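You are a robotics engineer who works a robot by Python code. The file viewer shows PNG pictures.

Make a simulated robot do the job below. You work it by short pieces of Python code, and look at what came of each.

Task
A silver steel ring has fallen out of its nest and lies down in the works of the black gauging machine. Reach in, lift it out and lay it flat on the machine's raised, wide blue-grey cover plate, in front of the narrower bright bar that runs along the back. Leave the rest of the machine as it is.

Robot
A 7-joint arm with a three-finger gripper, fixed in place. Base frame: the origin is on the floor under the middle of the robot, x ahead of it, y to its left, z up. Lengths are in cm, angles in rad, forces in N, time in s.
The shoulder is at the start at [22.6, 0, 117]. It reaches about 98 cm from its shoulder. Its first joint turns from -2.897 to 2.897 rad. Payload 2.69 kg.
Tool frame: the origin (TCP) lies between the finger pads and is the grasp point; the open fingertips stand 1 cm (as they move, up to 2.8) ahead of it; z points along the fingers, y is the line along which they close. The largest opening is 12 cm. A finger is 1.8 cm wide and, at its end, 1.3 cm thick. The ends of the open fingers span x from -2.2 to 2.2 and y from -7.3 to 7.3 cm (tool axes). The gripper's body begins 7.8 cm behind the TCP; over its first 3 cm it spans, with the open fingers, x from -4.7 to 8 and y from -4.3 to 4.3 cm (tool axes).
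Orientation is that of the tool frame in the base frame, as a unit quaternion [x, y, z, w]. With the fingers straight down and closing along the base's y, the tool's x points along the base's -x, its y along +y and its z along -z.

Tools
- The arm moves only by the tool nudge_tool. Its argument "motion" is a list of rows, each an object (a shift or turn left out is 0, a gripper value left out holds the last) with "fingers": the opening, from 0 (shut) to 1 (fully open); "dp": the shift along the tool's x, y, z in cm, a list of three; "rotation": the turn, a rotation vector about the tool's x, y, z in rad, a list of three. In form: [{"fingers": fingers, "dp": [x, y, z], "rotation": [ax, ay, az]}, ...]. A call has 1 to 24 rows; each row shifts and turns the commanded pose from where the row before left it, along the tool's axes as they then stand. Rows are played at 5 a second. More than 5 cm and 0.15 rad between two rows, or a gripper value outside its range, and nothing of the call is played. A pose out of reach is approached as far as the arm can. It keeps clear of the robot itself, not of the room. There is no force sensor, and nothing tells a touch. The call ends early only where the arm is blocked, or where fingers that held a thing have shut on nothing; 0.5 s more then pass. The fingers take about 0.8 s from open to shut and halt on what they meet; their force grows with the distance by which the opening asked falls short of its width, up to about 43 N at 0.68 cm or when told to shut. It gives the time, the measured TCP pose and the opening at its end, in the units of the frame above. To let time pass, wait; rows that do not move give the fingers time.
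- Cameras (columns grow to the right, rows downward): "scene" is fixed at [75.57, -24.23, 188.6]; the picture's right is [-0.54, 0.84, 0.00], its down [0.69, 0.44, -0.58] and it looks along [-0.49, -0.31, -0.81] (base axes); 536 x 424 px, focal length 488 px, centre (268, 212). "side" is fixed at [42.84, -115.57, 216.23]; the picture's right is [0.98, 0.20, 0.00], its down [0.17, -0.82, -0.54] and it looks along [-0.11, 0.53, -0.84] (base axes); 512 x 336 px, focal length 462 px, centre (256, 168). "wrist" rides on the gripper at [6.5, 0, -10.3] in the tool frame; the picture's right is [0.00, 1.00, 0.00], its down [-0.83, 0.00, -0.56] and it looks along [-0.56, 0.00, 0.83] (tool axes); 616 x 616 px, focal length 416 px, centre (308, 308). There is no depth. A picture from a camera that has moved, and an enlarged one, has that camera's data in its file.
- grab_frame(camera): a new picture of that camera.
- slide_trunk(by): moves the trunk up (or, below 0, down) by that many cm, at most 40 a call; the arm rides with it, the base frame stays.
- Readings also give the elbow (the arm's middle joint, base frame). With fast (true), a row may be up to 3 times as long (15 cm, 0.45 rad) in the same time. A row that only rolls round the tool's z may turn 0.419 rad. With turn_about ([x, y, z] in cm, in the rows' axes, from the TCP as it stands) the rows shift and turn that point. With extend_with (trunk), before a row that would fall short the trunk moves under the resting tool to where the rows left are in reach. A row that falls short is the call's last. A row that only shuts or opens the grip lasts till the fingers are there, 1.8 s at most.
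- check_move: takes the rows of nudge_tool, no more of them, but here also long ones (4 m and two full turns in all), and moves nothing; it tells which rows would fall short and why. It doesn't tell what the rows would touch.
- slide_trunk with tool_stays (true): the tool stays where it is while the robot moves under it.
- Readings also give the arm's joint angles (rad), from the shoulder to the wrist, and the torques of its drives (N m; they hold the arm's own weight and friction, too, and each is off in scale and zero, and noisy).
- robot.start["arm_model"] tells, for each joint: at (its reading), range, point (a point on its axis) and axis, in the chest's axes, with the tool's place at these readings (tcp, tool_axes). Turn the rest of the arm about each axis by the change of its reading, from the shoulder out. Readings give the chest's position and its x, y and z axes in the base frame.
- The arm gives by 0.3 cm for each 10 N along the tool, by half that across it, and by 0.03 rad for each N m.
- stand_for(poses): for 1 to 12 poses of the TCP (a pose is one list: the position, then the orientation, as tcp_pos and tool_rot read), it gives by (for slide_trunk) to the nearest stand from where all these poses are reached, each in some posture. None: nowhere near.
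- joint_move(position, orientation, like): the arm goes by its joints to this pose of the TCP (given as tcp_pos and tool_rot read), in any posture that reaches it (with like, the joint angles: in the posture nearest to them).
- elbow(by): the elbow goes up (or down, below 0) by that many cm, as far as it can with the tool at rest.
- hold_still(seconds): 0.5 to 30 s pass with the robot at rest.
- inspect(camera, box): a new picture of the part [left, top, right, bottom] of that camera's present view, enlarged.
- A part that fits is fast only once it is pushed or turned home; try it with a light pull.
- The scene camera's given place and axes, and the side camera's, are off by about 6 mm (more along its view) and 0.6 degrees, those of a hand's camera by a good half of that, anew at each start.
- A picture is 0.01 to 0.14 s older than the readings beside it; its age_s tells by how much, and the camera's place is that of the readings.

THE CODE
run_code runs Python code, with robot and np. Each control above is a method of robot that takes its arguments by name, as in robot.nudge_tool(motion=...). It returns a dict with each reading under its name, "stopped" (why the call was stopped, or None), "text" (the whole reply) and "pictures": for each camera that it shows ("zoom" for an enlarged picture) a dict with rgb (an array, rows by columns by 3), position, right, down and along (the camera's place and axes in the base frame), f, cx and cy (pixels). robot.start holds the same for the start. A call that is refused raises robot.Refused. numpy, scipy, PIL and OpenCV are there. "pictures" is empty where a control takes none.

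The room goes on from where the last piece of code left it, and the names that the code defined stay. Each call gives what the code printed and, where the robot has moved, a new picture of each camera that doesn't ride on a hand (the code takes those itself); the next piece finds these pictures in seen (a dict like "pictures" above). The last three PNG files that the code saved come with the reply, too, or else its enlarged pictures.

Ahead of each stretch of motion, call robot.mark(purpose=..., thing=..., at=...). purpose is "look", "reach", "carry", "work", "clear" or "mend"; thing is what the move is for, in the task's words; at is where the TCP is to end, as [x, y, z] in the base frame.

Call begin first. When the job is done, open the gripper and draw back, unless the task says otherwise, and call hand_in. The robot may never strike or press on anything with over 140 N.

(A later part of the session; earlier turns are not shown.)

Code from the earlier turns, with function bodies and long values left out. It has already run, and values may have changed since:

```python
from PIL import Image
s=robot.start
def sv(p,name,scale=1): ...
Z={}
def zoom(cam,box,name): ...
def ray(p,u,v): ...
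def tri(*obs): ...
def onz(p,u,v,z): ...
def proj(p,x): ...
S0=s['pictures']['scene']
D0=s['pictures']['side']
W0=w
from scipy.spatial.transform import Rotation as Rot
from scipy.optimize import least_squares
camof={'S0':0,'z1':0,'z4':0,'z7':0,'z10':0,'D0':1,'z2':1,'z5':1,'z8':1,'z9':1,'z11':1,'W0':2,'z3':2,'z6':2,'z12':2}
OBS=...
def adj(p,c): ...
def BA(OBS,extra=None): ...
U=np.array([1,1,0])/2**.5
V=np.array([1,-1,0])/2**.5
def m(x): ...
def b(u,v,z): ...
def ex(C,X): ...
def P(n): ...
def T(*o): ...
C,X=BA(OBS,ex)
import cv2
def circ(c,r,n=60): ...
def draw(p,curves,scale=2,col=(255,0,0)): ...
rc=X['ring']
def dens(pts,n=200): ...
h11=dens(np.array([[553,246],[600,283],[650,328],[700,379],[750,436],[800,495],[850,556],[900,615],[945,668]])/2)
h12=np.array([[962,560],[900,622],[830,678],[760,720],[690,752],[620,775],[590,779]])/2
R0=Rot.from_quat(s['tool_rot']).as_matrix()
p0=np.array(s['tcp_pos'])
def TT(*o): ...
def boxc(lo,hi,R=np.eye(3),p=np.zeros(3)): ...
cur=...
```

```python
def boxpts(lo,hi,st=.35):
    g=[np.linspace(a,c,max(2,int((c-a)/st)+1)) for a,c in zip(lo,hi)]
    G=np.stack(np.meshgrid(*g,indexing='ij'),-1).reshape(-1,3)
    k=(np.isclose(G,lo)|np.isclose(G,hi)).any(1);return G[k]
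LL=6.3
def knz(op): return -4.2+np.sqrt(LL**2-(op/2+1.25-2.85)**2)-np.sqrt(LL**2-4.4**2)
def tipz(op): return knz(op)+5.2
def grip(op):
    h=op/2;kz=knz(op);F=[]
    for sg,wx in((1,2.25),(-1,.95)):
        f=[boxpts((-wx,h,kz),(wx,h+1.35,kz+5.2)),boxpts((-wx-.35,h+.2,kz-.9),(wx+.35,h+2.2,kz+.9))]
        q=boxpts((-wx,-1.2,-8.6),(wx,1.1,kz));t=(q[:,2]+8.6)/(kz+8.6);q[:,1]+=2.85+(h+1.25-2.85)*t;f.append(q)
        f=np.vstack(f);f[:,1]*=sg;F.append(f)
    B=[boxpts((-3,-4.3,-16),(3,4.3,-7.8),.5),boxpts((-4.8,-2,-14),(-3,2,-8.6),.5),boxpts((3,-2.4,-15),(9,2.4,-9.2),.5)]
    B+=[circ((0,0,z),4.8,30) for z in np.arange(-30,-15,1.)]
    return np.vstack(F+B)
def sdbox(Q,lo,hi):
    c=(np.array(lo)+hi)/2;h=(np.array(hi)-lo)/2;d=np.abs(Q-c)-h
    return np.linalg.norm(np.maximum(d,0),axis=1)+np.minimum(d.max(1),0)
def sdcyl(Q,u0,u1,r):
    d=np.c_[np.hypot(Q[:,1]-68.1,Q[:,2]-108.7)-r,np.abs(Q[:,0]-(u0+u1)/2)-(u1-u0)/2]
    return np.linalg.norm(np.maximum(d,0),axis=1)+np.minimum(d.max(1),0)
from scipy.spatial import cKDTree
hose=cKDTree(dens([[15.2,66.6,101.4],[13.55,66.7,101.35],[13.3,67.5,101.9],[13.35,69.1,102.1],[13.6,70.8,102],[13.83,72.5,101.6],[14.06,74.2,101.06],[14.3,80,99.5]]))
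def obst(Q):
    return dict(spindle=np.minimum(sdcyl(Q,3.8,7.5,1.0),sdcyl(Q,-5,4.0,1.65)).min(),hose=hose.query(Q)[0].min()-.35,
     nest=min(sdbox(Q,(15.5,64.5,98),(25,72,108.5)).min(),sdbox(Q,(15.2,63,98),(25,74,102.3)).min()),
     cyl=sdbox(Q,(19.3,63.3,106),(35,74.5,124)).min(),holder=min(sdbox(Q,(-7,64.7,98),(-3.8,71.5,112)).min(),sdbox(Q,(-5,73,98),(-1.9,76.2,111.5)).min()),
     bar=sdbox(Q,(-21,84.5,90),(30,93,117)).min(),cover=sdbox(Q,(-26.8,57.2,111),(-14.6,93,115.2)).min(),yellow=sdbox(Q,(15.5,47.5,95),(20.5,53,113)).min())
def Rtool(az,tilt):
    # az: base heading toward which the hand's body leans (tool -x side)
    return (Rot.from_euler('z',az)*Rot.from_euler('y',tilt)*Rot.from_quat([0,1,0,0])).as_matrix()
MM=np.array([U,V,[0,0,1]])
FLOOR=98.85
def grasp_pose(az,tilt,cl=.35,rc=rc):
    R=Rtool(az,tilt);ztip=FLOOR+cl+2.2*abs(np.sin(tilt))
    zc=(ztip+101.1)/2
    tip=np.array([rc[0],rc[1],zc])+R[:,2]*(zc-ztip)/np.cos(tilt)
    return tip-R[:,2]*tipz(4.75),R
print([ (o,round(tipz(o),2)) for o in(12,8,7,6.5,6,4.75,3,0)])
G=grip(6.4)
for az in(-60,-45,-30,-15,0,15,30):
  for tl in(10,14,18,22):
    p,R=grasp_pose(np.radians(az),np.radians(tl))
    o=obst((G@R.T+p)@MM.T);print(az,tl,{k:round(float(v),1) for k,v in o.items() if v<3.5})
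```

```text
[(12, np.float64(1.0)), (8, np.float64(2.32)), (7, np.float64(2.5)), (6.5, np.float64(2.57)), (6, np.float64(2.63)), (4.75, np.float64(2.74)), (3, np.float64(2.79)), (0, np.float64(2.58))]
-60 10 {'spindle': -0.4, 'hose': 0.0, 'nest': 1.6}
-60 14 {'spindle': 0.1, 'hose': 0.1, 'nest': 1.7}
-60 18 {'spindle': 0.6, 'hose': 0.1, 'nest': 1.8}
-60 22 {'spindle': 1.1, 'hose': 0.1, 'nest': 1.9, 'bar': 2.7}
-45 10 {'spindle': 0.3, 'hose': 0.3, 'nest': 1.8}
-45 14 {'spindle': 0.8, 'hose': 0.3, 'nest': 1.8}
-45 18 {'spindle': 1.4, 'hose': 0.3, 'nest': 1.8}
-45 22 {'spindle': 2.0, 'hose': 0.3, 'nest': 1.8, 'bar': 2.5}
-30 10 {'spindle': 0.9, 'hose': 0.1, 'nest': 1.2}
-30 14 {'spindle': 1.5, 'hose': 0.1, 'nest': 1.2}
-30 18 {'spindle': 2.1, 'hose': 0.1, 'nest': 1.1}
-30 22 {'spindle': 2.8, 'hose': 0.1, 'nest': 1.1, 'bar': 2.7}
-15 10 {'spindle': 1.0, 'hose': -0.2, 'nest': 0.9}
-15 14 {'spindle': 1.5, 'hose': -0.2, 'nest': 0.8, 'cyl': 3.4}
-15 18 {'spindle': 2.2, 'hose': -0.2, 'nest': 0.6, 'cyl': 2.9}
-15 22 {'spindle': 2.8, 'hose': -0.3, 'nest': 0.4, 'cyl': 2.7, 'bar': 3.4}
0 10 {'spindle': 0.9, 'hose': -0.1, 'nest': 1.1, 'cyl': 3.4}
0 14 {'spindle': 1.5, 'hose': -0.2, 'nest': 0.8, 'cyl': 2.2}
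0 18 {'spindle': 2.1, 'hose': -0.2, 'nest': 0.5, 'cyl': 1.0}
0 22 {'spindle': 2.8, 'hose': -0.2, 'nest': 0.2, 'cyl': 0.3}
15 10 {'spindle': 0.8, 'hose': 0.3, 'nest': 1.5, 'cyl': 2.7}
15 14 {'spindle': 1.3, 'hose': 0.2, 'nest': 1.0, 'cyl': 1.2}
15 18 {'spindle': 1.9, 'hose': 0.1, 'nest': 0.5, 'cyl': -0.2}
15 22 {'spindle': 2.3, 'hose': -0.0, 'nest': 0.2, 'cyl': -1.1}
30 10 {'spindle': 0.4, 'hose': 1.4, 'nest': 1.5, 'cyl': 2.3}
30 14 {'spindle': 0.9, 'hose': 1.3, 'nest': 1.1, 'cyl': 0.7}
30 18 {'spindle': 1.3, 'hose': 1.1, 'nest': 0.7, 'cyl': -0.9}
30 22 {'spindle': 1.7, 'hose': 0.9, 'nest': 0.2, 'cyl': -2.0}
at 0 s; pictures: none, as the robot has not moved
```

```python
from scipy.spatial.transform import Slerp
from scipy.interpolate import CubicSpline, PchipInterpolator
AZ,TL=np.radians(-40),np.radians(15)
pg,Rg=grasp_pose(AZ,TL);print(pg,m(pg))
G=grip(6.0)
for d in(0,2,4,6,8,10,14,18):
    p=pg-Rg[:,2]*d
    print(d,m(p),{k:round(float(v),1) for k,v in obst((G@Rg.T+p)@MM.T).items() if v<4})
cur_state=dict(p=np.array(s['tcp_pos']),R=Rot.from_quat(s['tool_rot']).as_matrix())
def rows_from(ps,Rs,fs=None):
    p,R=cur_state['p'],cur_state['R'];rows=[]
    for i,(q,Q) in enumerate(zip(ps,Rs)):
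        r=dict(dp=(R.T@(q-p)).tolist(),rotation=Rot.from_matrix(R.T@Q).as_rotvec().tolist())
        if fs is not None: r['fingers']=float(fs[i])
        rows.append(r);p,R=q,Q
    return rows
def upd(r):
    cur_state['p']=np.array(r['tcp_pos']);cur_state['R']=Rot.from_quat(r['tool_rot']).as_matrix();print(r['text'])
def ease(n):
    t=np.arange(1,n+1)/n;return .5-.5*np.cos(np.pi*t)
def bez(ctrl,ss):
    from scipy.special import comb
    c=np.array(ctrl);n=len(c)-1;t=np.linspace(0,1,400)
    Bz=sum(comb(n,i)*(t**i*(1-t)**(n-i))[:,None]*c[i] for i in range(n+1))
    L=np.r_[0,np.cumsum(np.linalg.norm(np.diff(Bz,axis=0),axis=1))]
    return np.c_[[np.interp(ss*L[-1],L,Bz[:,i]) for i in range(3)]].T
def slerp(Ra,Rb,ss): return Slerp([0,1],Rot.from_matrix([Ra,Rb]))(np.clip(ss,0,1)).as_matrix()
p1=pg-Rg[:,2]*17
ss=ease(24)
ps=bez([cur_state['p'],[35,-46,138],p1-Rg[:,2]*14,p1],ss);Rs=slerp(cur_state['R'],Rg,ss/.92);fs=1-np.clip(ss/.8,0,1)*.5
rows=rows_from(ps,Rs,fs)
print(max(np.linalg.norm(r['dp']) for r in rows))
for p,R,f in zip(ps,Rs,fs): print(p.round(1),round(min(obst((grip(12*f)@R.T+p)@MM.T).values()),1))
print(robot.check_move(motion=rows)['text'])
for v_,az_ in((70,-40),(70,0),(70,20),(68,-40)):
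    pp,Rp=grasp_pose(np.radians(az_),TL,rc=b(-20.7,v_,0));pp=pp+[0,0,115.17-FLOOR]
    print(v_,az_,pp,robot.check_move(motion=rows_from([p1,pg,p1+[0,0,5],pp+[0,0,5],pp,pp+[0,0,10]],[Rg,Rg,Rg,Rp,Rp,Rp]))['text'])
```

```text
[ 55.713 -44.157 102.419] [  8.17  70.62 102.42]
0 [  8.17  70.62 102.42] {'spindle': 1.2, 'hose': 0.6, 'nest': 1.8}
2 [  8.22  71.13 104.35] {'spindle': 1.5, 'hose': 0.6, 'nest': 1.8}
4 [  8.26  71.65 106.28] {'spindle': 1.5, 'hose': 1.6, 'nest': 1.8}
6 [  8.31  72.17 108.21] {'spindle': 1.8, 'hose': 3.4, 'nest': 2.4}
8 [  8.35  72.68 110.15] {'spindle': 1.8, 'nest': 2.8}
10 [  8.4   73.2  112.08] {'spindle': 2.4, 'nest': 3.0}
14 [  8.49  74.23 115.94] {}
18 [  8.58  75.26 119.81] {}
4.3445363973942435
[  1.4 -42.6 137.2] 29.9
[  2.3 -42.6 137.2] 29.4
[  3.7 -42.8 137.2] 28.5
[  5.6 -43.  137.3] 27.4
[  8.  -43.2 137.3] 26.1
[ 10.9 -43.5 137.2] 24.7
[ 14.1 -43.9 137.2] 23.3
[ 17.7 -44.3 137. ] 21.9
[ 21.6 -44.7 136.8] 20.6
[ 25.7 -45.1 136.5] 19.4
[ 29.9 -45.5 136. ] 18.5
[ 34.2 -46.  135.5] 17.8
[ 38.4 -46.4 134.7] 17.4
[ 42.6 -46.8 133.7] 17.3
[ 46.5 -47.2 132.6] 15.8
[ 50.1 -47.5 131.2] 13.3
[ 53.3 -47.7 129.5] 11.0
[ 56.  -47.8 127.5] 9.0
[ 57.8 -47.7 125.4] 7.4
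[ 58.9 -47.6 123.2] 6.2
[ 59.3 -47.4 121.3] 5.6
[ 59.2 -47.2 119.9] 5.4
[ 59.1 -47.  119.1] 5.4
[ 59.1 -47.  118.8] 5.4
every row is in reach
70 -40 [ 35.268 -64.476 118.739] would fall short: row 4, 6 (row 4: joint 6 at its end (1 is at the shoulder); short by 7.3 cm and 0.0 rad; no clear posture reaches the last pose from here; it does with the tool turned by [-0.506, -0.052, 0.087] rad about the base axes; with extend_with the robot looks for a place from which the rows are in reach)
70 0 [ 35.392 -64.135 118.739] would fall short: row 6 (row 6: joint 6 at its end (1 is at the shoulder); short by 1.9 cm and 0.0 rad; the last pose is in reach with the trunk moved by 5.0 cm; with extend_with the robot looks for a place from which the rows are in reach)
70 20 [ 35.36  -63.953 118.739] every row is in reach
68 -40 [ 33.853 -63.062 118.739] would fall short: row 4, 6 (row 4: joint 6 at its end (1 is at the shoulder); short by 1.3 cm and 0.0 rad; no clear posture reaches the last pose from here; it does with the tool turned by [-0.332, -0.401, 0.0] rad about the base axes; with extend_with the robot looks for a place from which the rows are in reach)
at 0 s; pictures: scene, side
```

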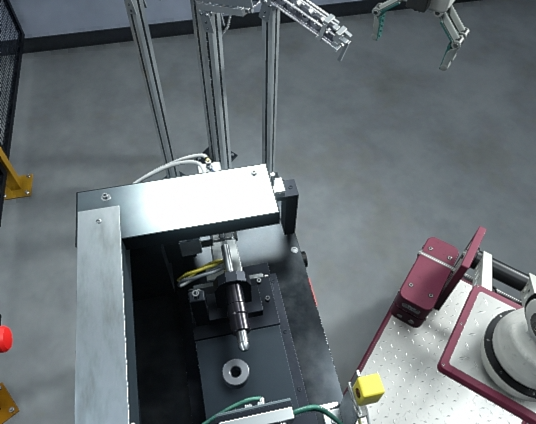

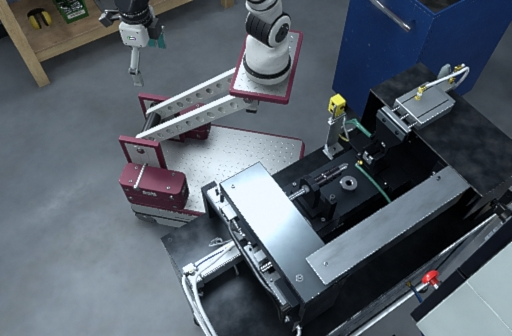

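```python
robot.mark(purpose='reach',thing='silver steel ring',at=pg.round(2).tolist())
r=robot.nudge_tool(motion=rows);upd(r)
print(cur_state['p']-p1,Rot.from_matrix(Rg.T@cur_state['R']).as_rotvec())
W1=robot.grab_frame(camera='wrist')['pictures']['wrist'];sv(W1,'w1.png',2);st1=dict(cur_state)
print({k:v for k,v in W1.items() if k!='rgb'},proj(W1,rc))
```

```text
clock: 6.0
tcp_pos: [59.1, -46.89, 119.0]
tool_rot: [0.338, 0.932, 0.045, -0.122]
opening: 6.04
joint angles: [1.021, 0.791, 0.291, 0.911, -0.23, 1.721, -0.096]
joint torques: [1.68, -24.7, -0.15, -8.73, 0.0, 0.32, -0.1]
elbow: [39.55, -25.21, 141.89]
joints allow a turn about the tool's z of: [3.316, -3.142]
trunk travel left (down, up): [-46.6, 11.9]
chest position: [22.69, -0.14, 116.76]
chest axes: [[1.0, 0.0, -0.0007], [0.0, 1.0, 0.0008], [0.0007, -0.0008, 1.0]]
[0.016 0.095 0.16 ] [-0.001 -0.001 -0.002]
{'position': array([ 56.35, -44.87, 130.5 ]), 'right': array([0.636, 0.772, 0.001]), 'down': array([ 0.73 , -0.602,  0.324]), 'along': array([ 0.25 , -0.205, -0.946]), 'f': 415.9, 'cx': 308.0, 'cy': 308.0, 'age_s': 0.026} [309.785 142.073]
at 6 s; pictures: scene, side, w1.png
```

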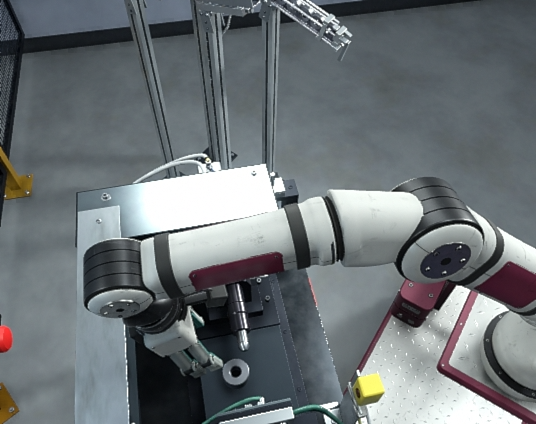

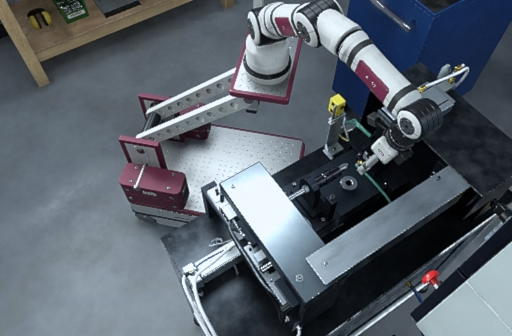

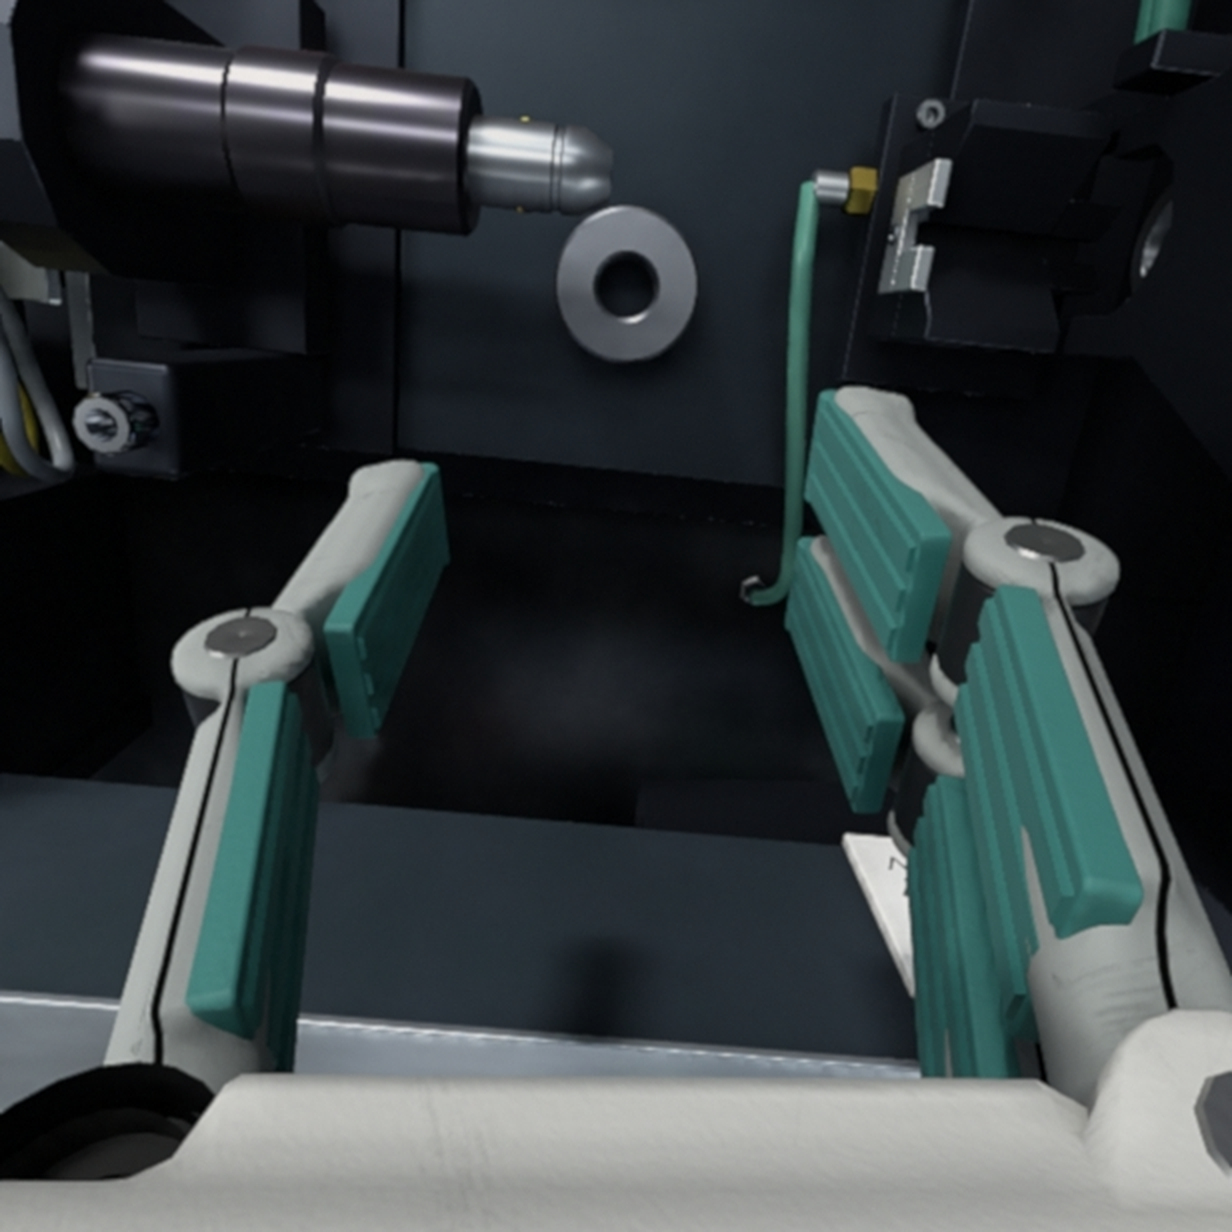

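```python
Z['W1']=W1;camof['W1']=2
zoom('wrist',[230,30,490,290],'y1');camof['y1']=2
zoom('scene',[170,325,259,396],'y2');camof['y2']=0
zoom('side',[330,140,415,196],'y3');camof['y3']=1
for n in('y1','y2','y3'): sv(Z[n],n+'.png',2)
print(st1['R'].T@(W1['position']-st1['p']),st1['R'].T@np.c_[W1['right'],W1['down'],W1['along']])
print(R0.T@(W0['position']-p0))
```

```text
y1 (616, 616, 3) {'position': array([ 56.35, -44.87, 130.5 ]), 'right': array([0.636, 0.772, 0.001]), 'down': array([ 0.73 , -0.602,  0.324]), 'along': array([ 0.25 , -0.205, -0.946]), 'f': 985.3, 'cx': 184.8, 'cy': 658.6, 'age_s': 0.026}
y2 (424, 536, 3) {'position': array([ 75.57, -24.23, 188.6 ]), 'right': array([-0.54 ,  0.842,  0.   ]), 'down': array([ 0.686,  0.44 , -0.58 ]), 'along': array([-0.488, -0.313, -0.815]), 'f': 2914.5, 'cx': 587.5, 'cy': -674.8, 'age_s': 0.048}
y3 (336, 512, 3) {'position': array([  42.84, -115.57,  216.23]), 'right': array([0.98 , 0.198, 0.   ]), 'down': array([ 0.167, -0.825, -0.54 ]), 'along': array([-0.107,  0.53 , -0.842]), 'f': 2769.5, 'cx': -443.0, 'cy': 168.0, 'age_s': 0.023}
[  6.256  -0.197 -10.233] [[ 0.006 -0.831 -0.557]
 [ 1.     0.006  0.002]
 [ 0.002 -0.557  0.831]]
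[  6.48   -0.26  -10.051]
at 6 s; pictures: y1.png, y2.png, y3.png
```

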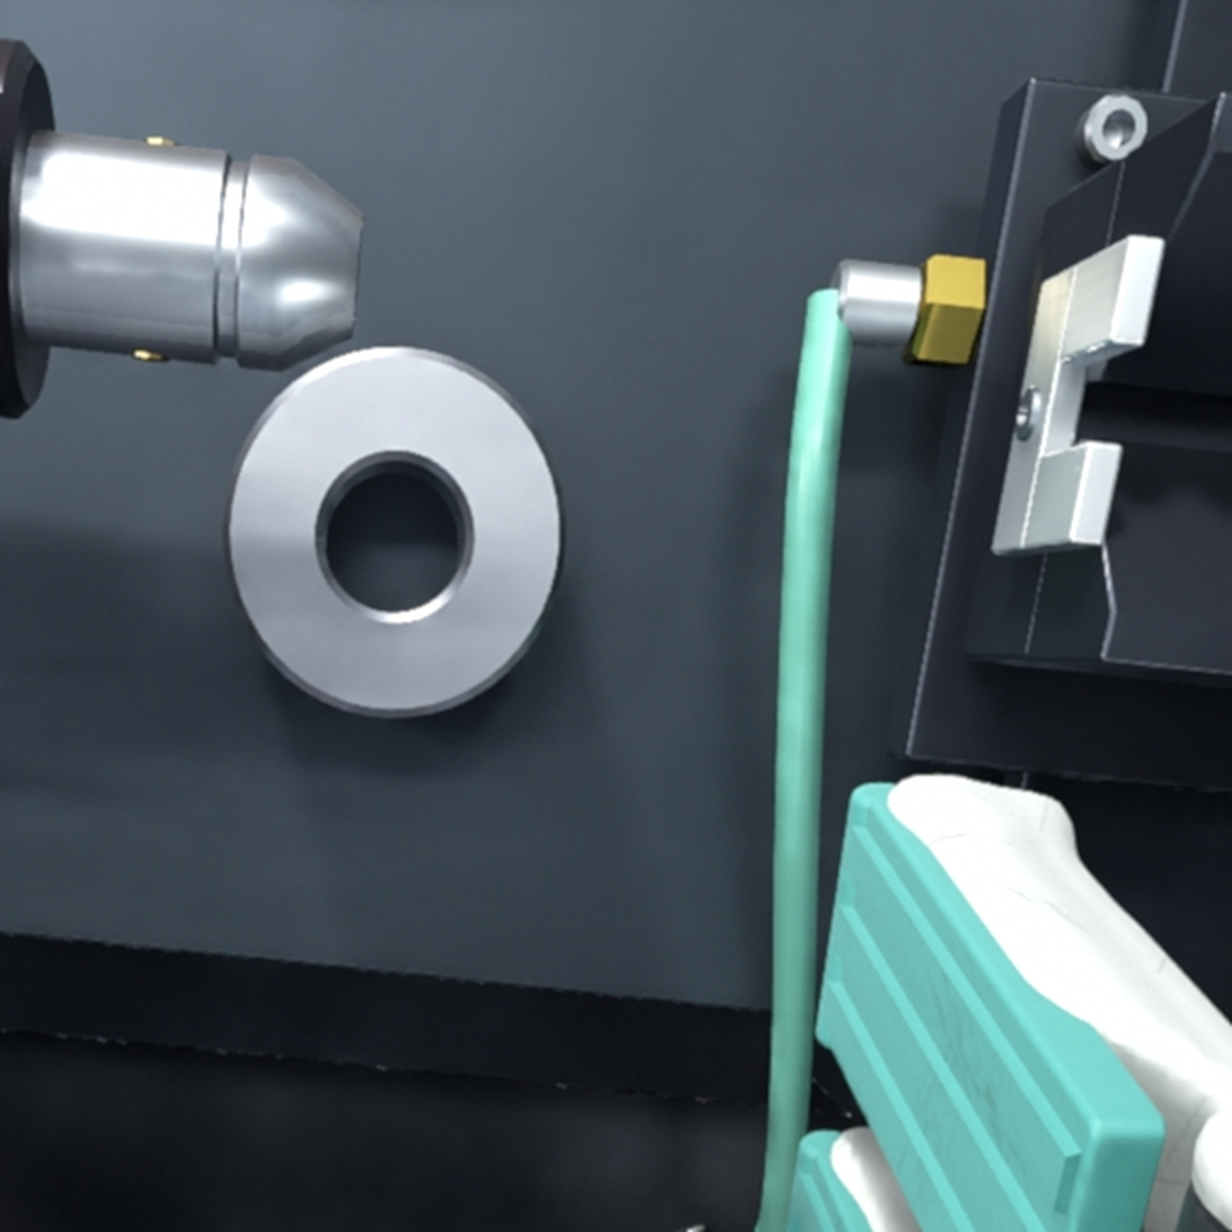

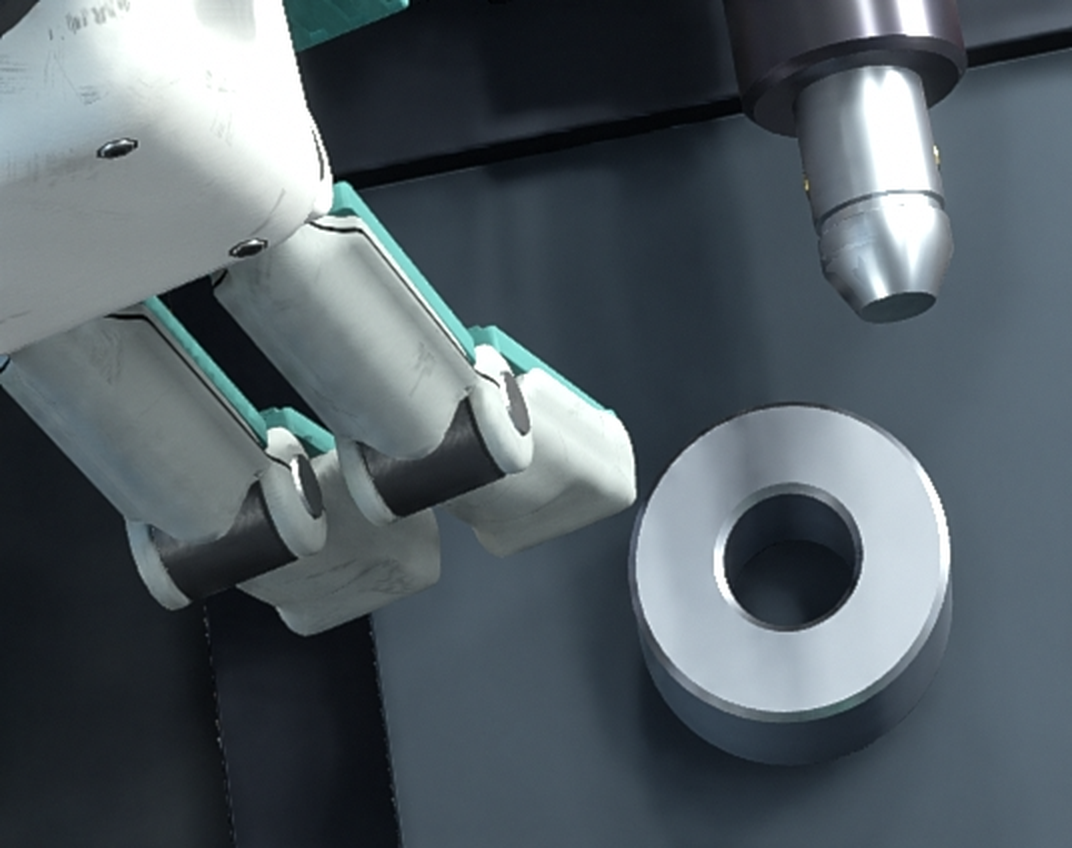

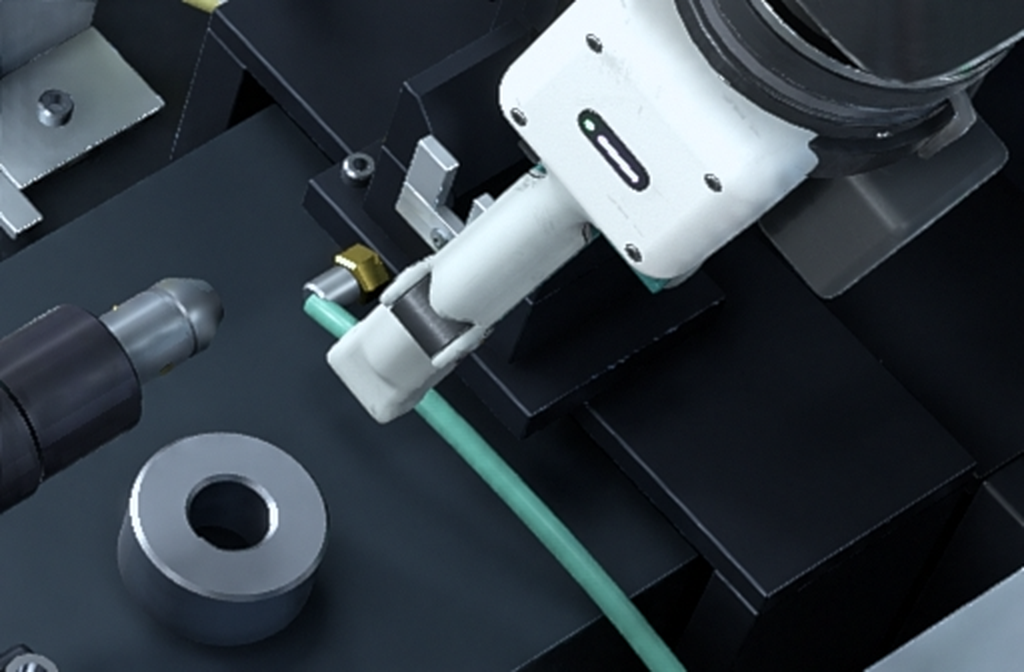

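```python
OBS['ring'].append(('y1',395/2,536/2));OBS['nests2'].append(('y1',1117/2,128/2));OBS['nestscrew'].append(('y1',1031/2,413/2))
OBS['fit'].append(('y1',950/2,308/2));OBS['post'].append(('W1',101/2,424/2))
OBS['kn']=[('y2',514/2,403/2),('W1',1044/2,542/2)]
OBS['padtip']=[('y2',611/2,412/2),('y1',880/2,788/2)]
OBS['stip']=[('z10',299,153),('y1',358/2,272/2)]
C,X=BA(OBS,ex)
def tool(x,st): return (st['R'].T@(np.array(x)-st['p'])).round(2)
for k in('ring','kn','padtip','stip'): print(k,tool(X[k],st1))
print('cam',tool(P('W1')['position'],st1))
# pad corners on the planes y=+-3
def ony(p,u,v,y,st):
    o,d=ray(p,u,v);o=st['R'].T@(o-st['p']);d=st['R'].T@d;return (o+d*(y-o[1])/d[1]).round(2)
def onx(p,u,v,x,st):
    o,d=ray(p,u,v);o=st['R'].T@(o-st['p']);d=st['R'].T@d;return (o+d*(x-o[0])/d[0]).round(2)
for pp in (P('W1'),W1):
    print([onx(pp,u/2,v/2,x,st1) for u,v,x in((438,465,.9),(450,558,-.9),(820,392,2.2),(785,628,-2.2),(805,497,.4),(798,538,-.4))])
print('dia',np.linalg.norm(onz(P('y1'),224/2,536/2,X['ring'][2]-.1)-onz(P('y1'),566/2,536/2,X['ring'][2]-.1)))
print('bottom',onz(P('z12'),267,186,X['ring'][2]),[ (z,onz(P('z12'),267,124.5,z)) for z in(98.6,98.8,99.0)])
```

```text
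ring [ 55.673 -43.743 101.019] [  8.44  70.3  101.02] [[-0.2, -0.2], [-0.3, 0.8], [0.6, 0.2], [0.1, -0.0]]
A [ 30.425 -50.981 115.055] [-14.54  57.56 115.06] [[-0.3, -0.2], [0.4, 0.3], [0.3, -0.3]]
B [ 21.879 -59.457 115.019] [-26.57  57.51 115.02] [[0.6, -0.2], [0.8, -0.2], [-0.3, 0.1]]
screw [ 25.439 -59.831 115.647] [-24.32  60.3  115.65] [[-0.2, -0.4], [-0.6, 0.4], [0.4, 0.3]]
post [ 50.655 -55.18  111.196] [ -3.2   74.84 111.2 ] [[0.8, 1.1], [-0.2, 0.6], [-0.8, 0.6], [-0.3, -0.1]]
sscrew [ 40.162 -47.008 100.344] [ -4.84  61.64 100.34] [[0.0, -0.1], [-0.2, 0.5], [0.2, 0.1]]
fit [ 58.157 -36.297 101.369] [ 15.46  66.79 101.37] [[0.2, -0.8], [-0.2, -0.2], [-0.1, 0.1]]
screw2 [ 45.485 -79.861 115.69 ] [-24.31  88.63 115.69] [[0.1, 0.2], [-0.2, 0.2]]
barscrew [ 50.785 -75.989 116.917] [-17.82  89.64 116.92] [[-0.1, 0.1], [-0.1, -0.1]]
barc1 [ 46.189 -75.51  116.672] [-20.73  86.05 116.67] [[-0.3, 0.2], [-0.4, -0.3]]
barc2 [ 51.284 -80.734 116.694] [-20.82  93.35 116.69] [[-0.0, 0.0], [-0.0, -0.0]]
nestscrew [ 59.551 -37.084 104.436] [ 15.89  68.33 104.44] [[-0.1, -1.1], [-0.2, -0.3], [-0.0, 0.4]]
nests2 [ 57.726 -33.85  102.376] [ 16.88  64.75 102.38] [[0.5, 0.4], [-0.0, 0.0], [-0.0, -0.3]]
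kn [ 60.826 -42.776 122.144] [ 12.76  73.26 122.14] [[-0.8, -0.0], [0.2, -0.7]]
padtip [ 59.215 -42.944 117.572] [ 11.51  72.24 117.57] [[0.7, -0.1], [-0.0, 0.3]]
stip [ 53.776 -42.8   108.743] [  7.76  68.29 108.74] [[0.0, -0.0], [0.0, 0.0]]
[[-0.25   0.07  -0.093  0.001  0.002 -0.007]
 [-0.225  0.276 -0.395 -0.005  0.    -0.003]
 [ 0.079  0.065  0.104 -0.003  0.001 -0.004]]
ring [-0.15  0.19 18.57]
kn [ 2.08  4.27 -2.69]
padtip [1.99 3.1  2.01]
stip [ 3.84 -0.29 11.64]
cam [  6.14  -0.12 -10.18]
[array([ 0.9 , -2.85,  1.7 ]), array([-0.9 , -2.89,  1.97]), array([2.2 , 2.78, 1.43]), array([-2.2 ,  2.9 ,  1.88]), array([0.4 , 2.88, 1.76]), array([-0.4 ,  2.89,  1.88])]
[array([ 0.9 , -3.  ,  2.02]), array([-0.9 , -3.04,  2.21]), array([2.2 , 2.81, 1.78]), array([-2.2 ,  2.86,  2.04]), array([0.4 , 2.87, 1.99]), array([-0.4 ,  2.87,  2.09])]
dia 4.76054618715122
bottom [ 53.29 -43.73 101.02] [(98.6, array([ 53.58, -43.78,  98.6 ])), (98.8, array([ 53.33, -43.77,  98.8 ])), (99.0, array([ 53.09, -43.77,  99.  ]))]
at 6 s; pictures: none, as the robot has not moved
```

```python
def lin(d,n,f=None):
    e=np.diff(np.r_[0,ease(n)]);rows=[dict(dp=(np.array(d)*k).tolist()) for k in e]
    if f is not None:
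        for r_ in rows:r_['fingers']=f
    return rows
pg2=cur_state['p']+cur_state['R']@[0,.19,17.3]
robot.mark(purpose='reach',thing='silver steel ring',at=pg2.round(2).tolist())
r=robot.nudge_tool(motion=lin([0,.15,13.8],9));upd(r)
W2=robot.grab_frame(camera='wrist')['pictures']['wrist'];sv(W2,'w2.png',2);st2=dict(cur_state);Z['W2']=W2;camof['W2']=2
print(tool(W2['position'],st2),proj(P('W2'),X['ring'])*2)
zoom('side',[315,145,400,201],'y4');camof['y4']=1;sv(Z['y4'],'y4.png',2)
```

```text
clock: 8.3
tcp_pos: [56.26, -44.5, 105.48]
tool_rot: [0.338, 0.932, 0.045, -0.122]
opening: 6.04
joint angles: [1.058, 0.77, 0.26, 1.351, -0.225, 1.307, -0.063]
joint torques: [1.23, -22.69, 0.43, -8.49, -0.06, 0.46, -0.08]
elbow: [38.25, -25.76, 142.55]
joints allow a turn about the tool's z of: [3.84, -3.316]
trunk travel left (down, up): [-46.6, 11.9]
chest position: [22.69, -0.13, 116.76]
chest axes: [[1.0, 0.0, -0.0006], [0.0, 1.0, 0.0008], [0.0006, -0.0008, 1.0]]
[  6.38  -0.11 -10.25] [626.548 466.824]
y4 (336, 512, 3) {'position': array([  42.84, -115.57,  216.23]), 'right': array([0.98 , 0.198, 0.   ]), 'down': array([ 0.167, -0.825, -0.54 ]), 'along': array([-0.107,  0.53 , -0.842]), 'f': 2769.5, 'cx': -353.0, 'cy': 138.0, 'age_s': 0.028}
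at 8 s; pictures: scene, side, w2.png, y4.png
```

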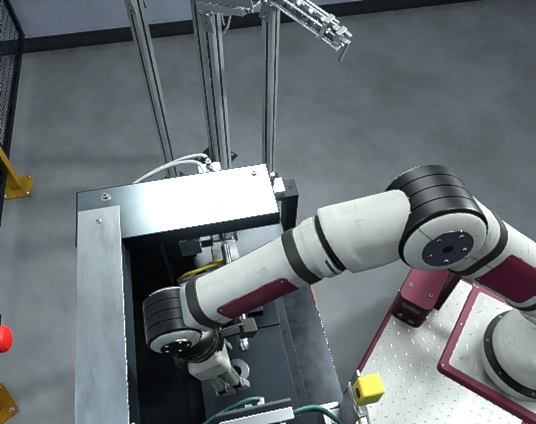

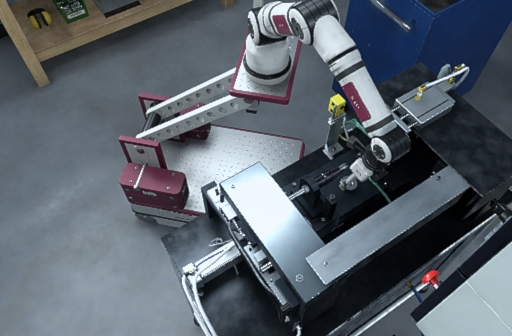

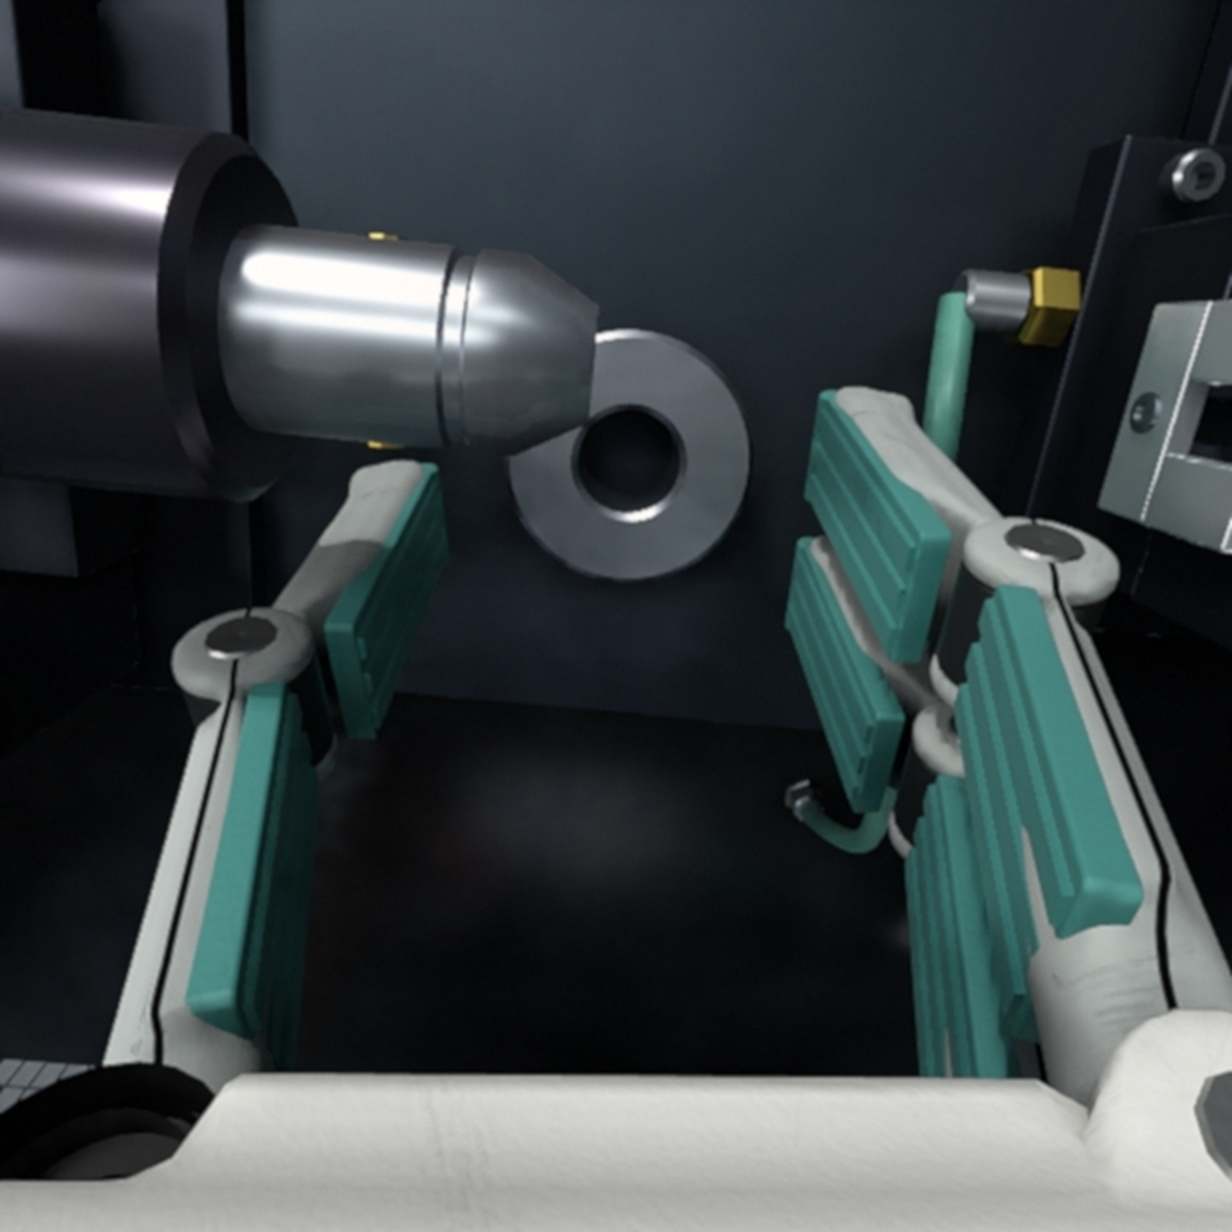

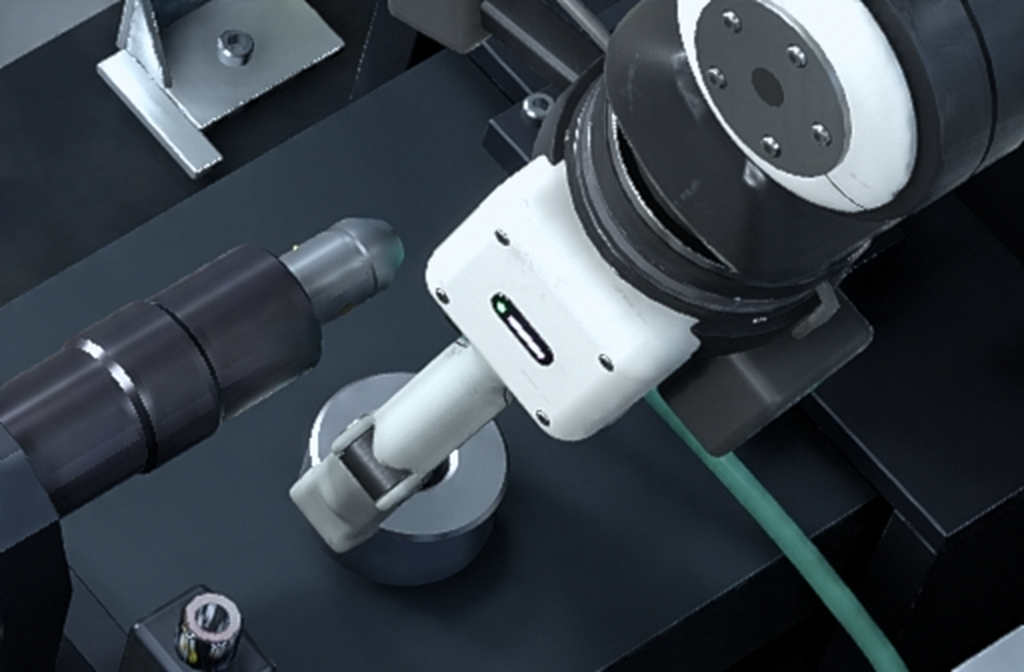

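```python
zoom('wrist',[235,150,395,310],'y5');camof['y5']=2;sv(Z['y5'],'y5.png',2)
def toolcam(n,st):
    q=P(n);q=dict(q)
    for k in('right','down','along'): q[k]=st['R'].T@q[k]
    q['position']=np.array([6.45,-.12,-10.2]);return q
def fitring(q,pts,st,r=2.38,x0=(0,0,5)):
    up=st['R'].T@[0,0,1]
    def res(c):
        o=[]
        for u,v in pts:
            a,d=ray(q,u,v);x=a+d*((c-a)@up)/(d@up);o.append(np.linalg.norm(x-c)-r)
        return o
    f=least_squares(res,x0);return f.x,f.fun
print(fitring(toolcam('W2',st2),np.array([(630,328),(751,455),(630,582),(508,462)])/2,st2))
print(fitring(toolcam('y1',st1),np.array([(395,346),(566,536),(395,719),(224,536)])/2,st1))
print(tool(st2['p'],st1),st1['R'].T@(W2['position']-W1['position']))
```

```text
y5 (616, 616, 3) {'position': array([ 53.48, -42.34, 117.03]), 'right': array([0.636, 0.771, 0.002]), 'down': array([ 0.729, -0.603,  0.324]), 'along': array([ 0.251, -0.204, -0.946]), 'f': 1601.1, 'cx': 281.1, 'cy': 608.3, 'age_s': 0.031}
(array([-0.025,  0.164,  4.73 ]), array([ 0.044, -0.044,  0.042, -0.044]))
(array([  4.151,  -0.187, -10.814]), array([0., 0., 0., 0.]))
[ 0.1  -0.01 14.02] [ 0.221  0.082 14.001]
at 8 s; pictures: y5.png
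```

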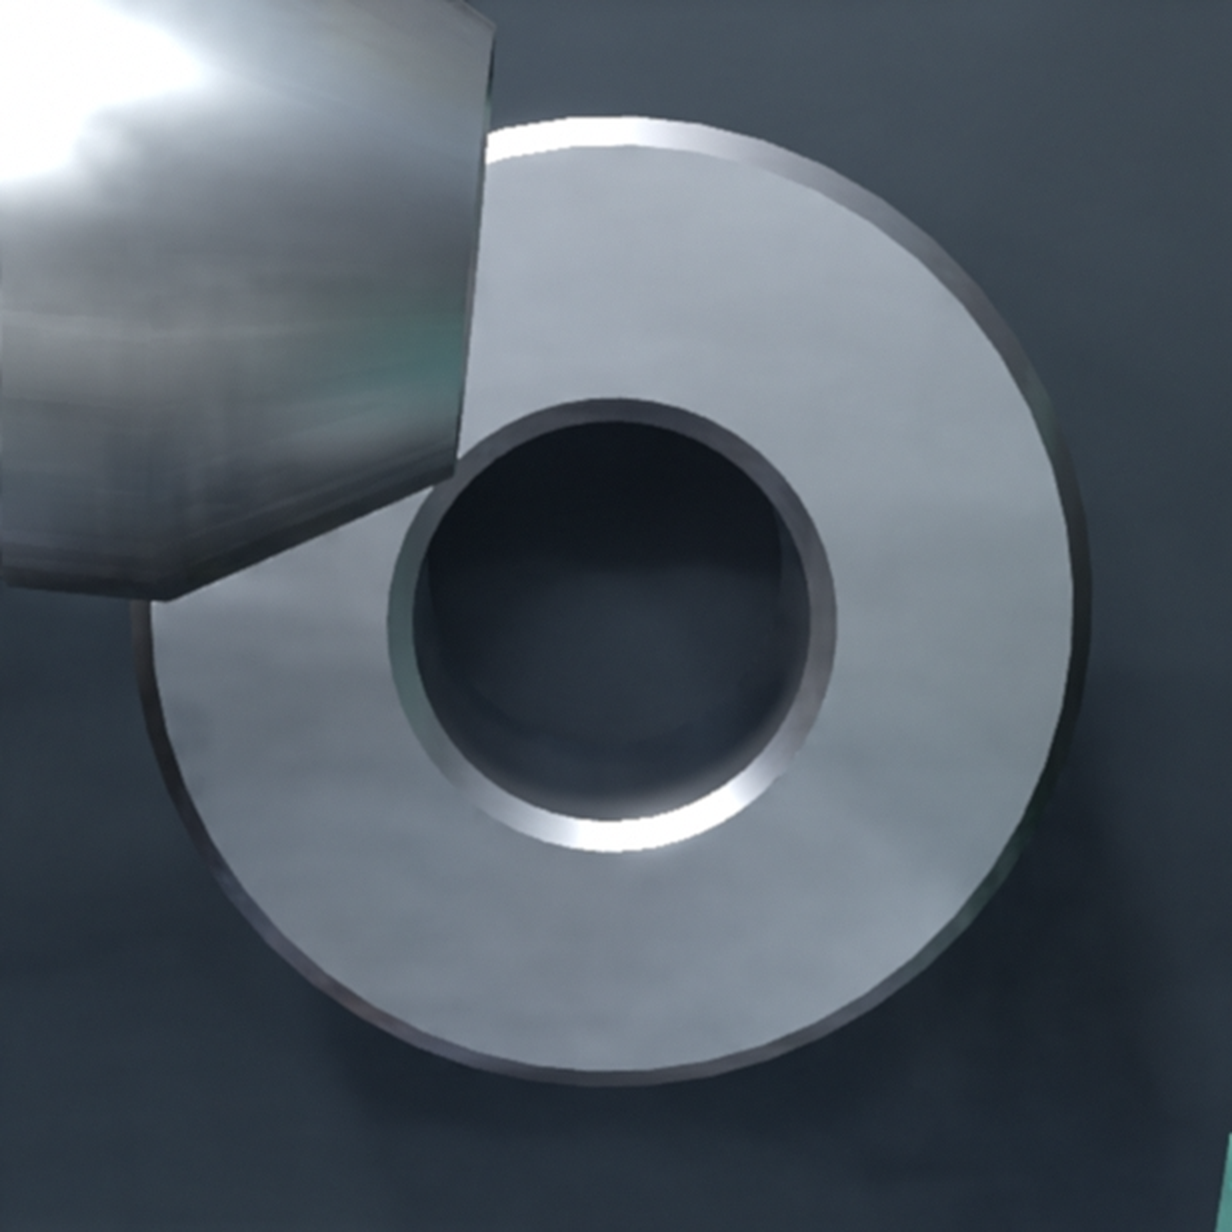

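```python
print(fitring(toolcam('y5',st2),np.array([(615,116),(1092,605),(612,1087),(132,605)])/2,st2))
print(fitring(toolcam('y1',st1),np.array([(395,346),(566,536),(395,719),(224,536)])/2,st1,x0=(0,0,18.6)))
print(toolcam('y5',st2)['down'],toolcam('y5',st2)['along'],st2['R'].T@[0,0,1])
q=toolcam('W2',st2)
for pt in [(0,0,2.4),(.9,-3.02,2.4),(-.9,-3.02,2.4),(2.2,3.02,2.4),(-2.2,3.02,2.4)]: print(pt,proj(q,pt)*2)
```

```text
(array([0.014, 0.152, 4.586]), array([ 0.006, -0.006,  0.005, -0.005]))
(array([ 0.168,  0.186, 18.403]), array([ 0.017, -0.017,  0.017, -0.017]))
[-0.829  0.01  -0.559] [-0.559  0.003  0.829] [ 0.258  0.001 -0.966]
(0, 0, 2.4) [621.291 515.636]
(0.9, -3.02, 2.4) [436.499 464.219]
(-0.9, -3.02, 2.4) [447.915 560.057]
(2.2, 3.02, 2.4) [818.924 389.744]
(-2.2, 3.02, 2.4) [783.957 624.549]
at 8 s; pictures: none, as the robot has not moved
```

```python
d=[-.12,.13,3.28]
robot.mark(purpose='reach',thing='silver steel ring',at=(cur_state['p']+cur_state['R']@d).round(2).tolist())
r=robot.nudge_tool(motion=lin(d,5)+[dict(fingers=.32)]);upd(r)
W3=robot.grab_frame(camera='wrist')['pictures']['wrist'];sv(W3,'w3.png',2);st3=dict(cur_state);Z['W3']=W3;camof['W3']=2
zoom('scene',[185,325,274,396],'y6');camof['y6']=0;sv(Z['y6'],'y6.png',2)
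```

```text
clock: 10.0
tcp_pos: [55.75, -44.05, 102.34]
tool_rot: [0.341, 0.931, 0.045, -0.123]
opening: 4.78
joint angles: [1.066, 0.798, 0.271, 1.405, -0.244, 1.23, -0.035]
joint torques: [1.78, -22.65, 0.71, -8.06, 0.29, 0.43, 0.01]
elbow: [38.44, -26.32, 142.05]
joints allow a turn about the tool's z of: [3.84, -3.491]
trunk travel left (down, up): [-46.6, 11.9]
chest position: [22.49, -0.01, 116.91]
chest axes: [[1.0, 0.0, -0.0006], [0.0, 1.0, 0.0008], [0.0006, -0.0008, 1.0]]
y6 (424, 536, 3) {'position': array([ 75.57, -24.23, 188.6 ]), 'right': array([-0.54 ,  0.842,  0.   ]), 'down': array([ 0.686,  0.44 , -0.58 ]), 'along': array([-0.488, -0.313, -0.815]), 'f': 2914.5, 'cx': 497.9, 'cy': -674.8, 'age_s': 0.04}
at 10 s; pictures: scene, side, w3.png, y6.png
```

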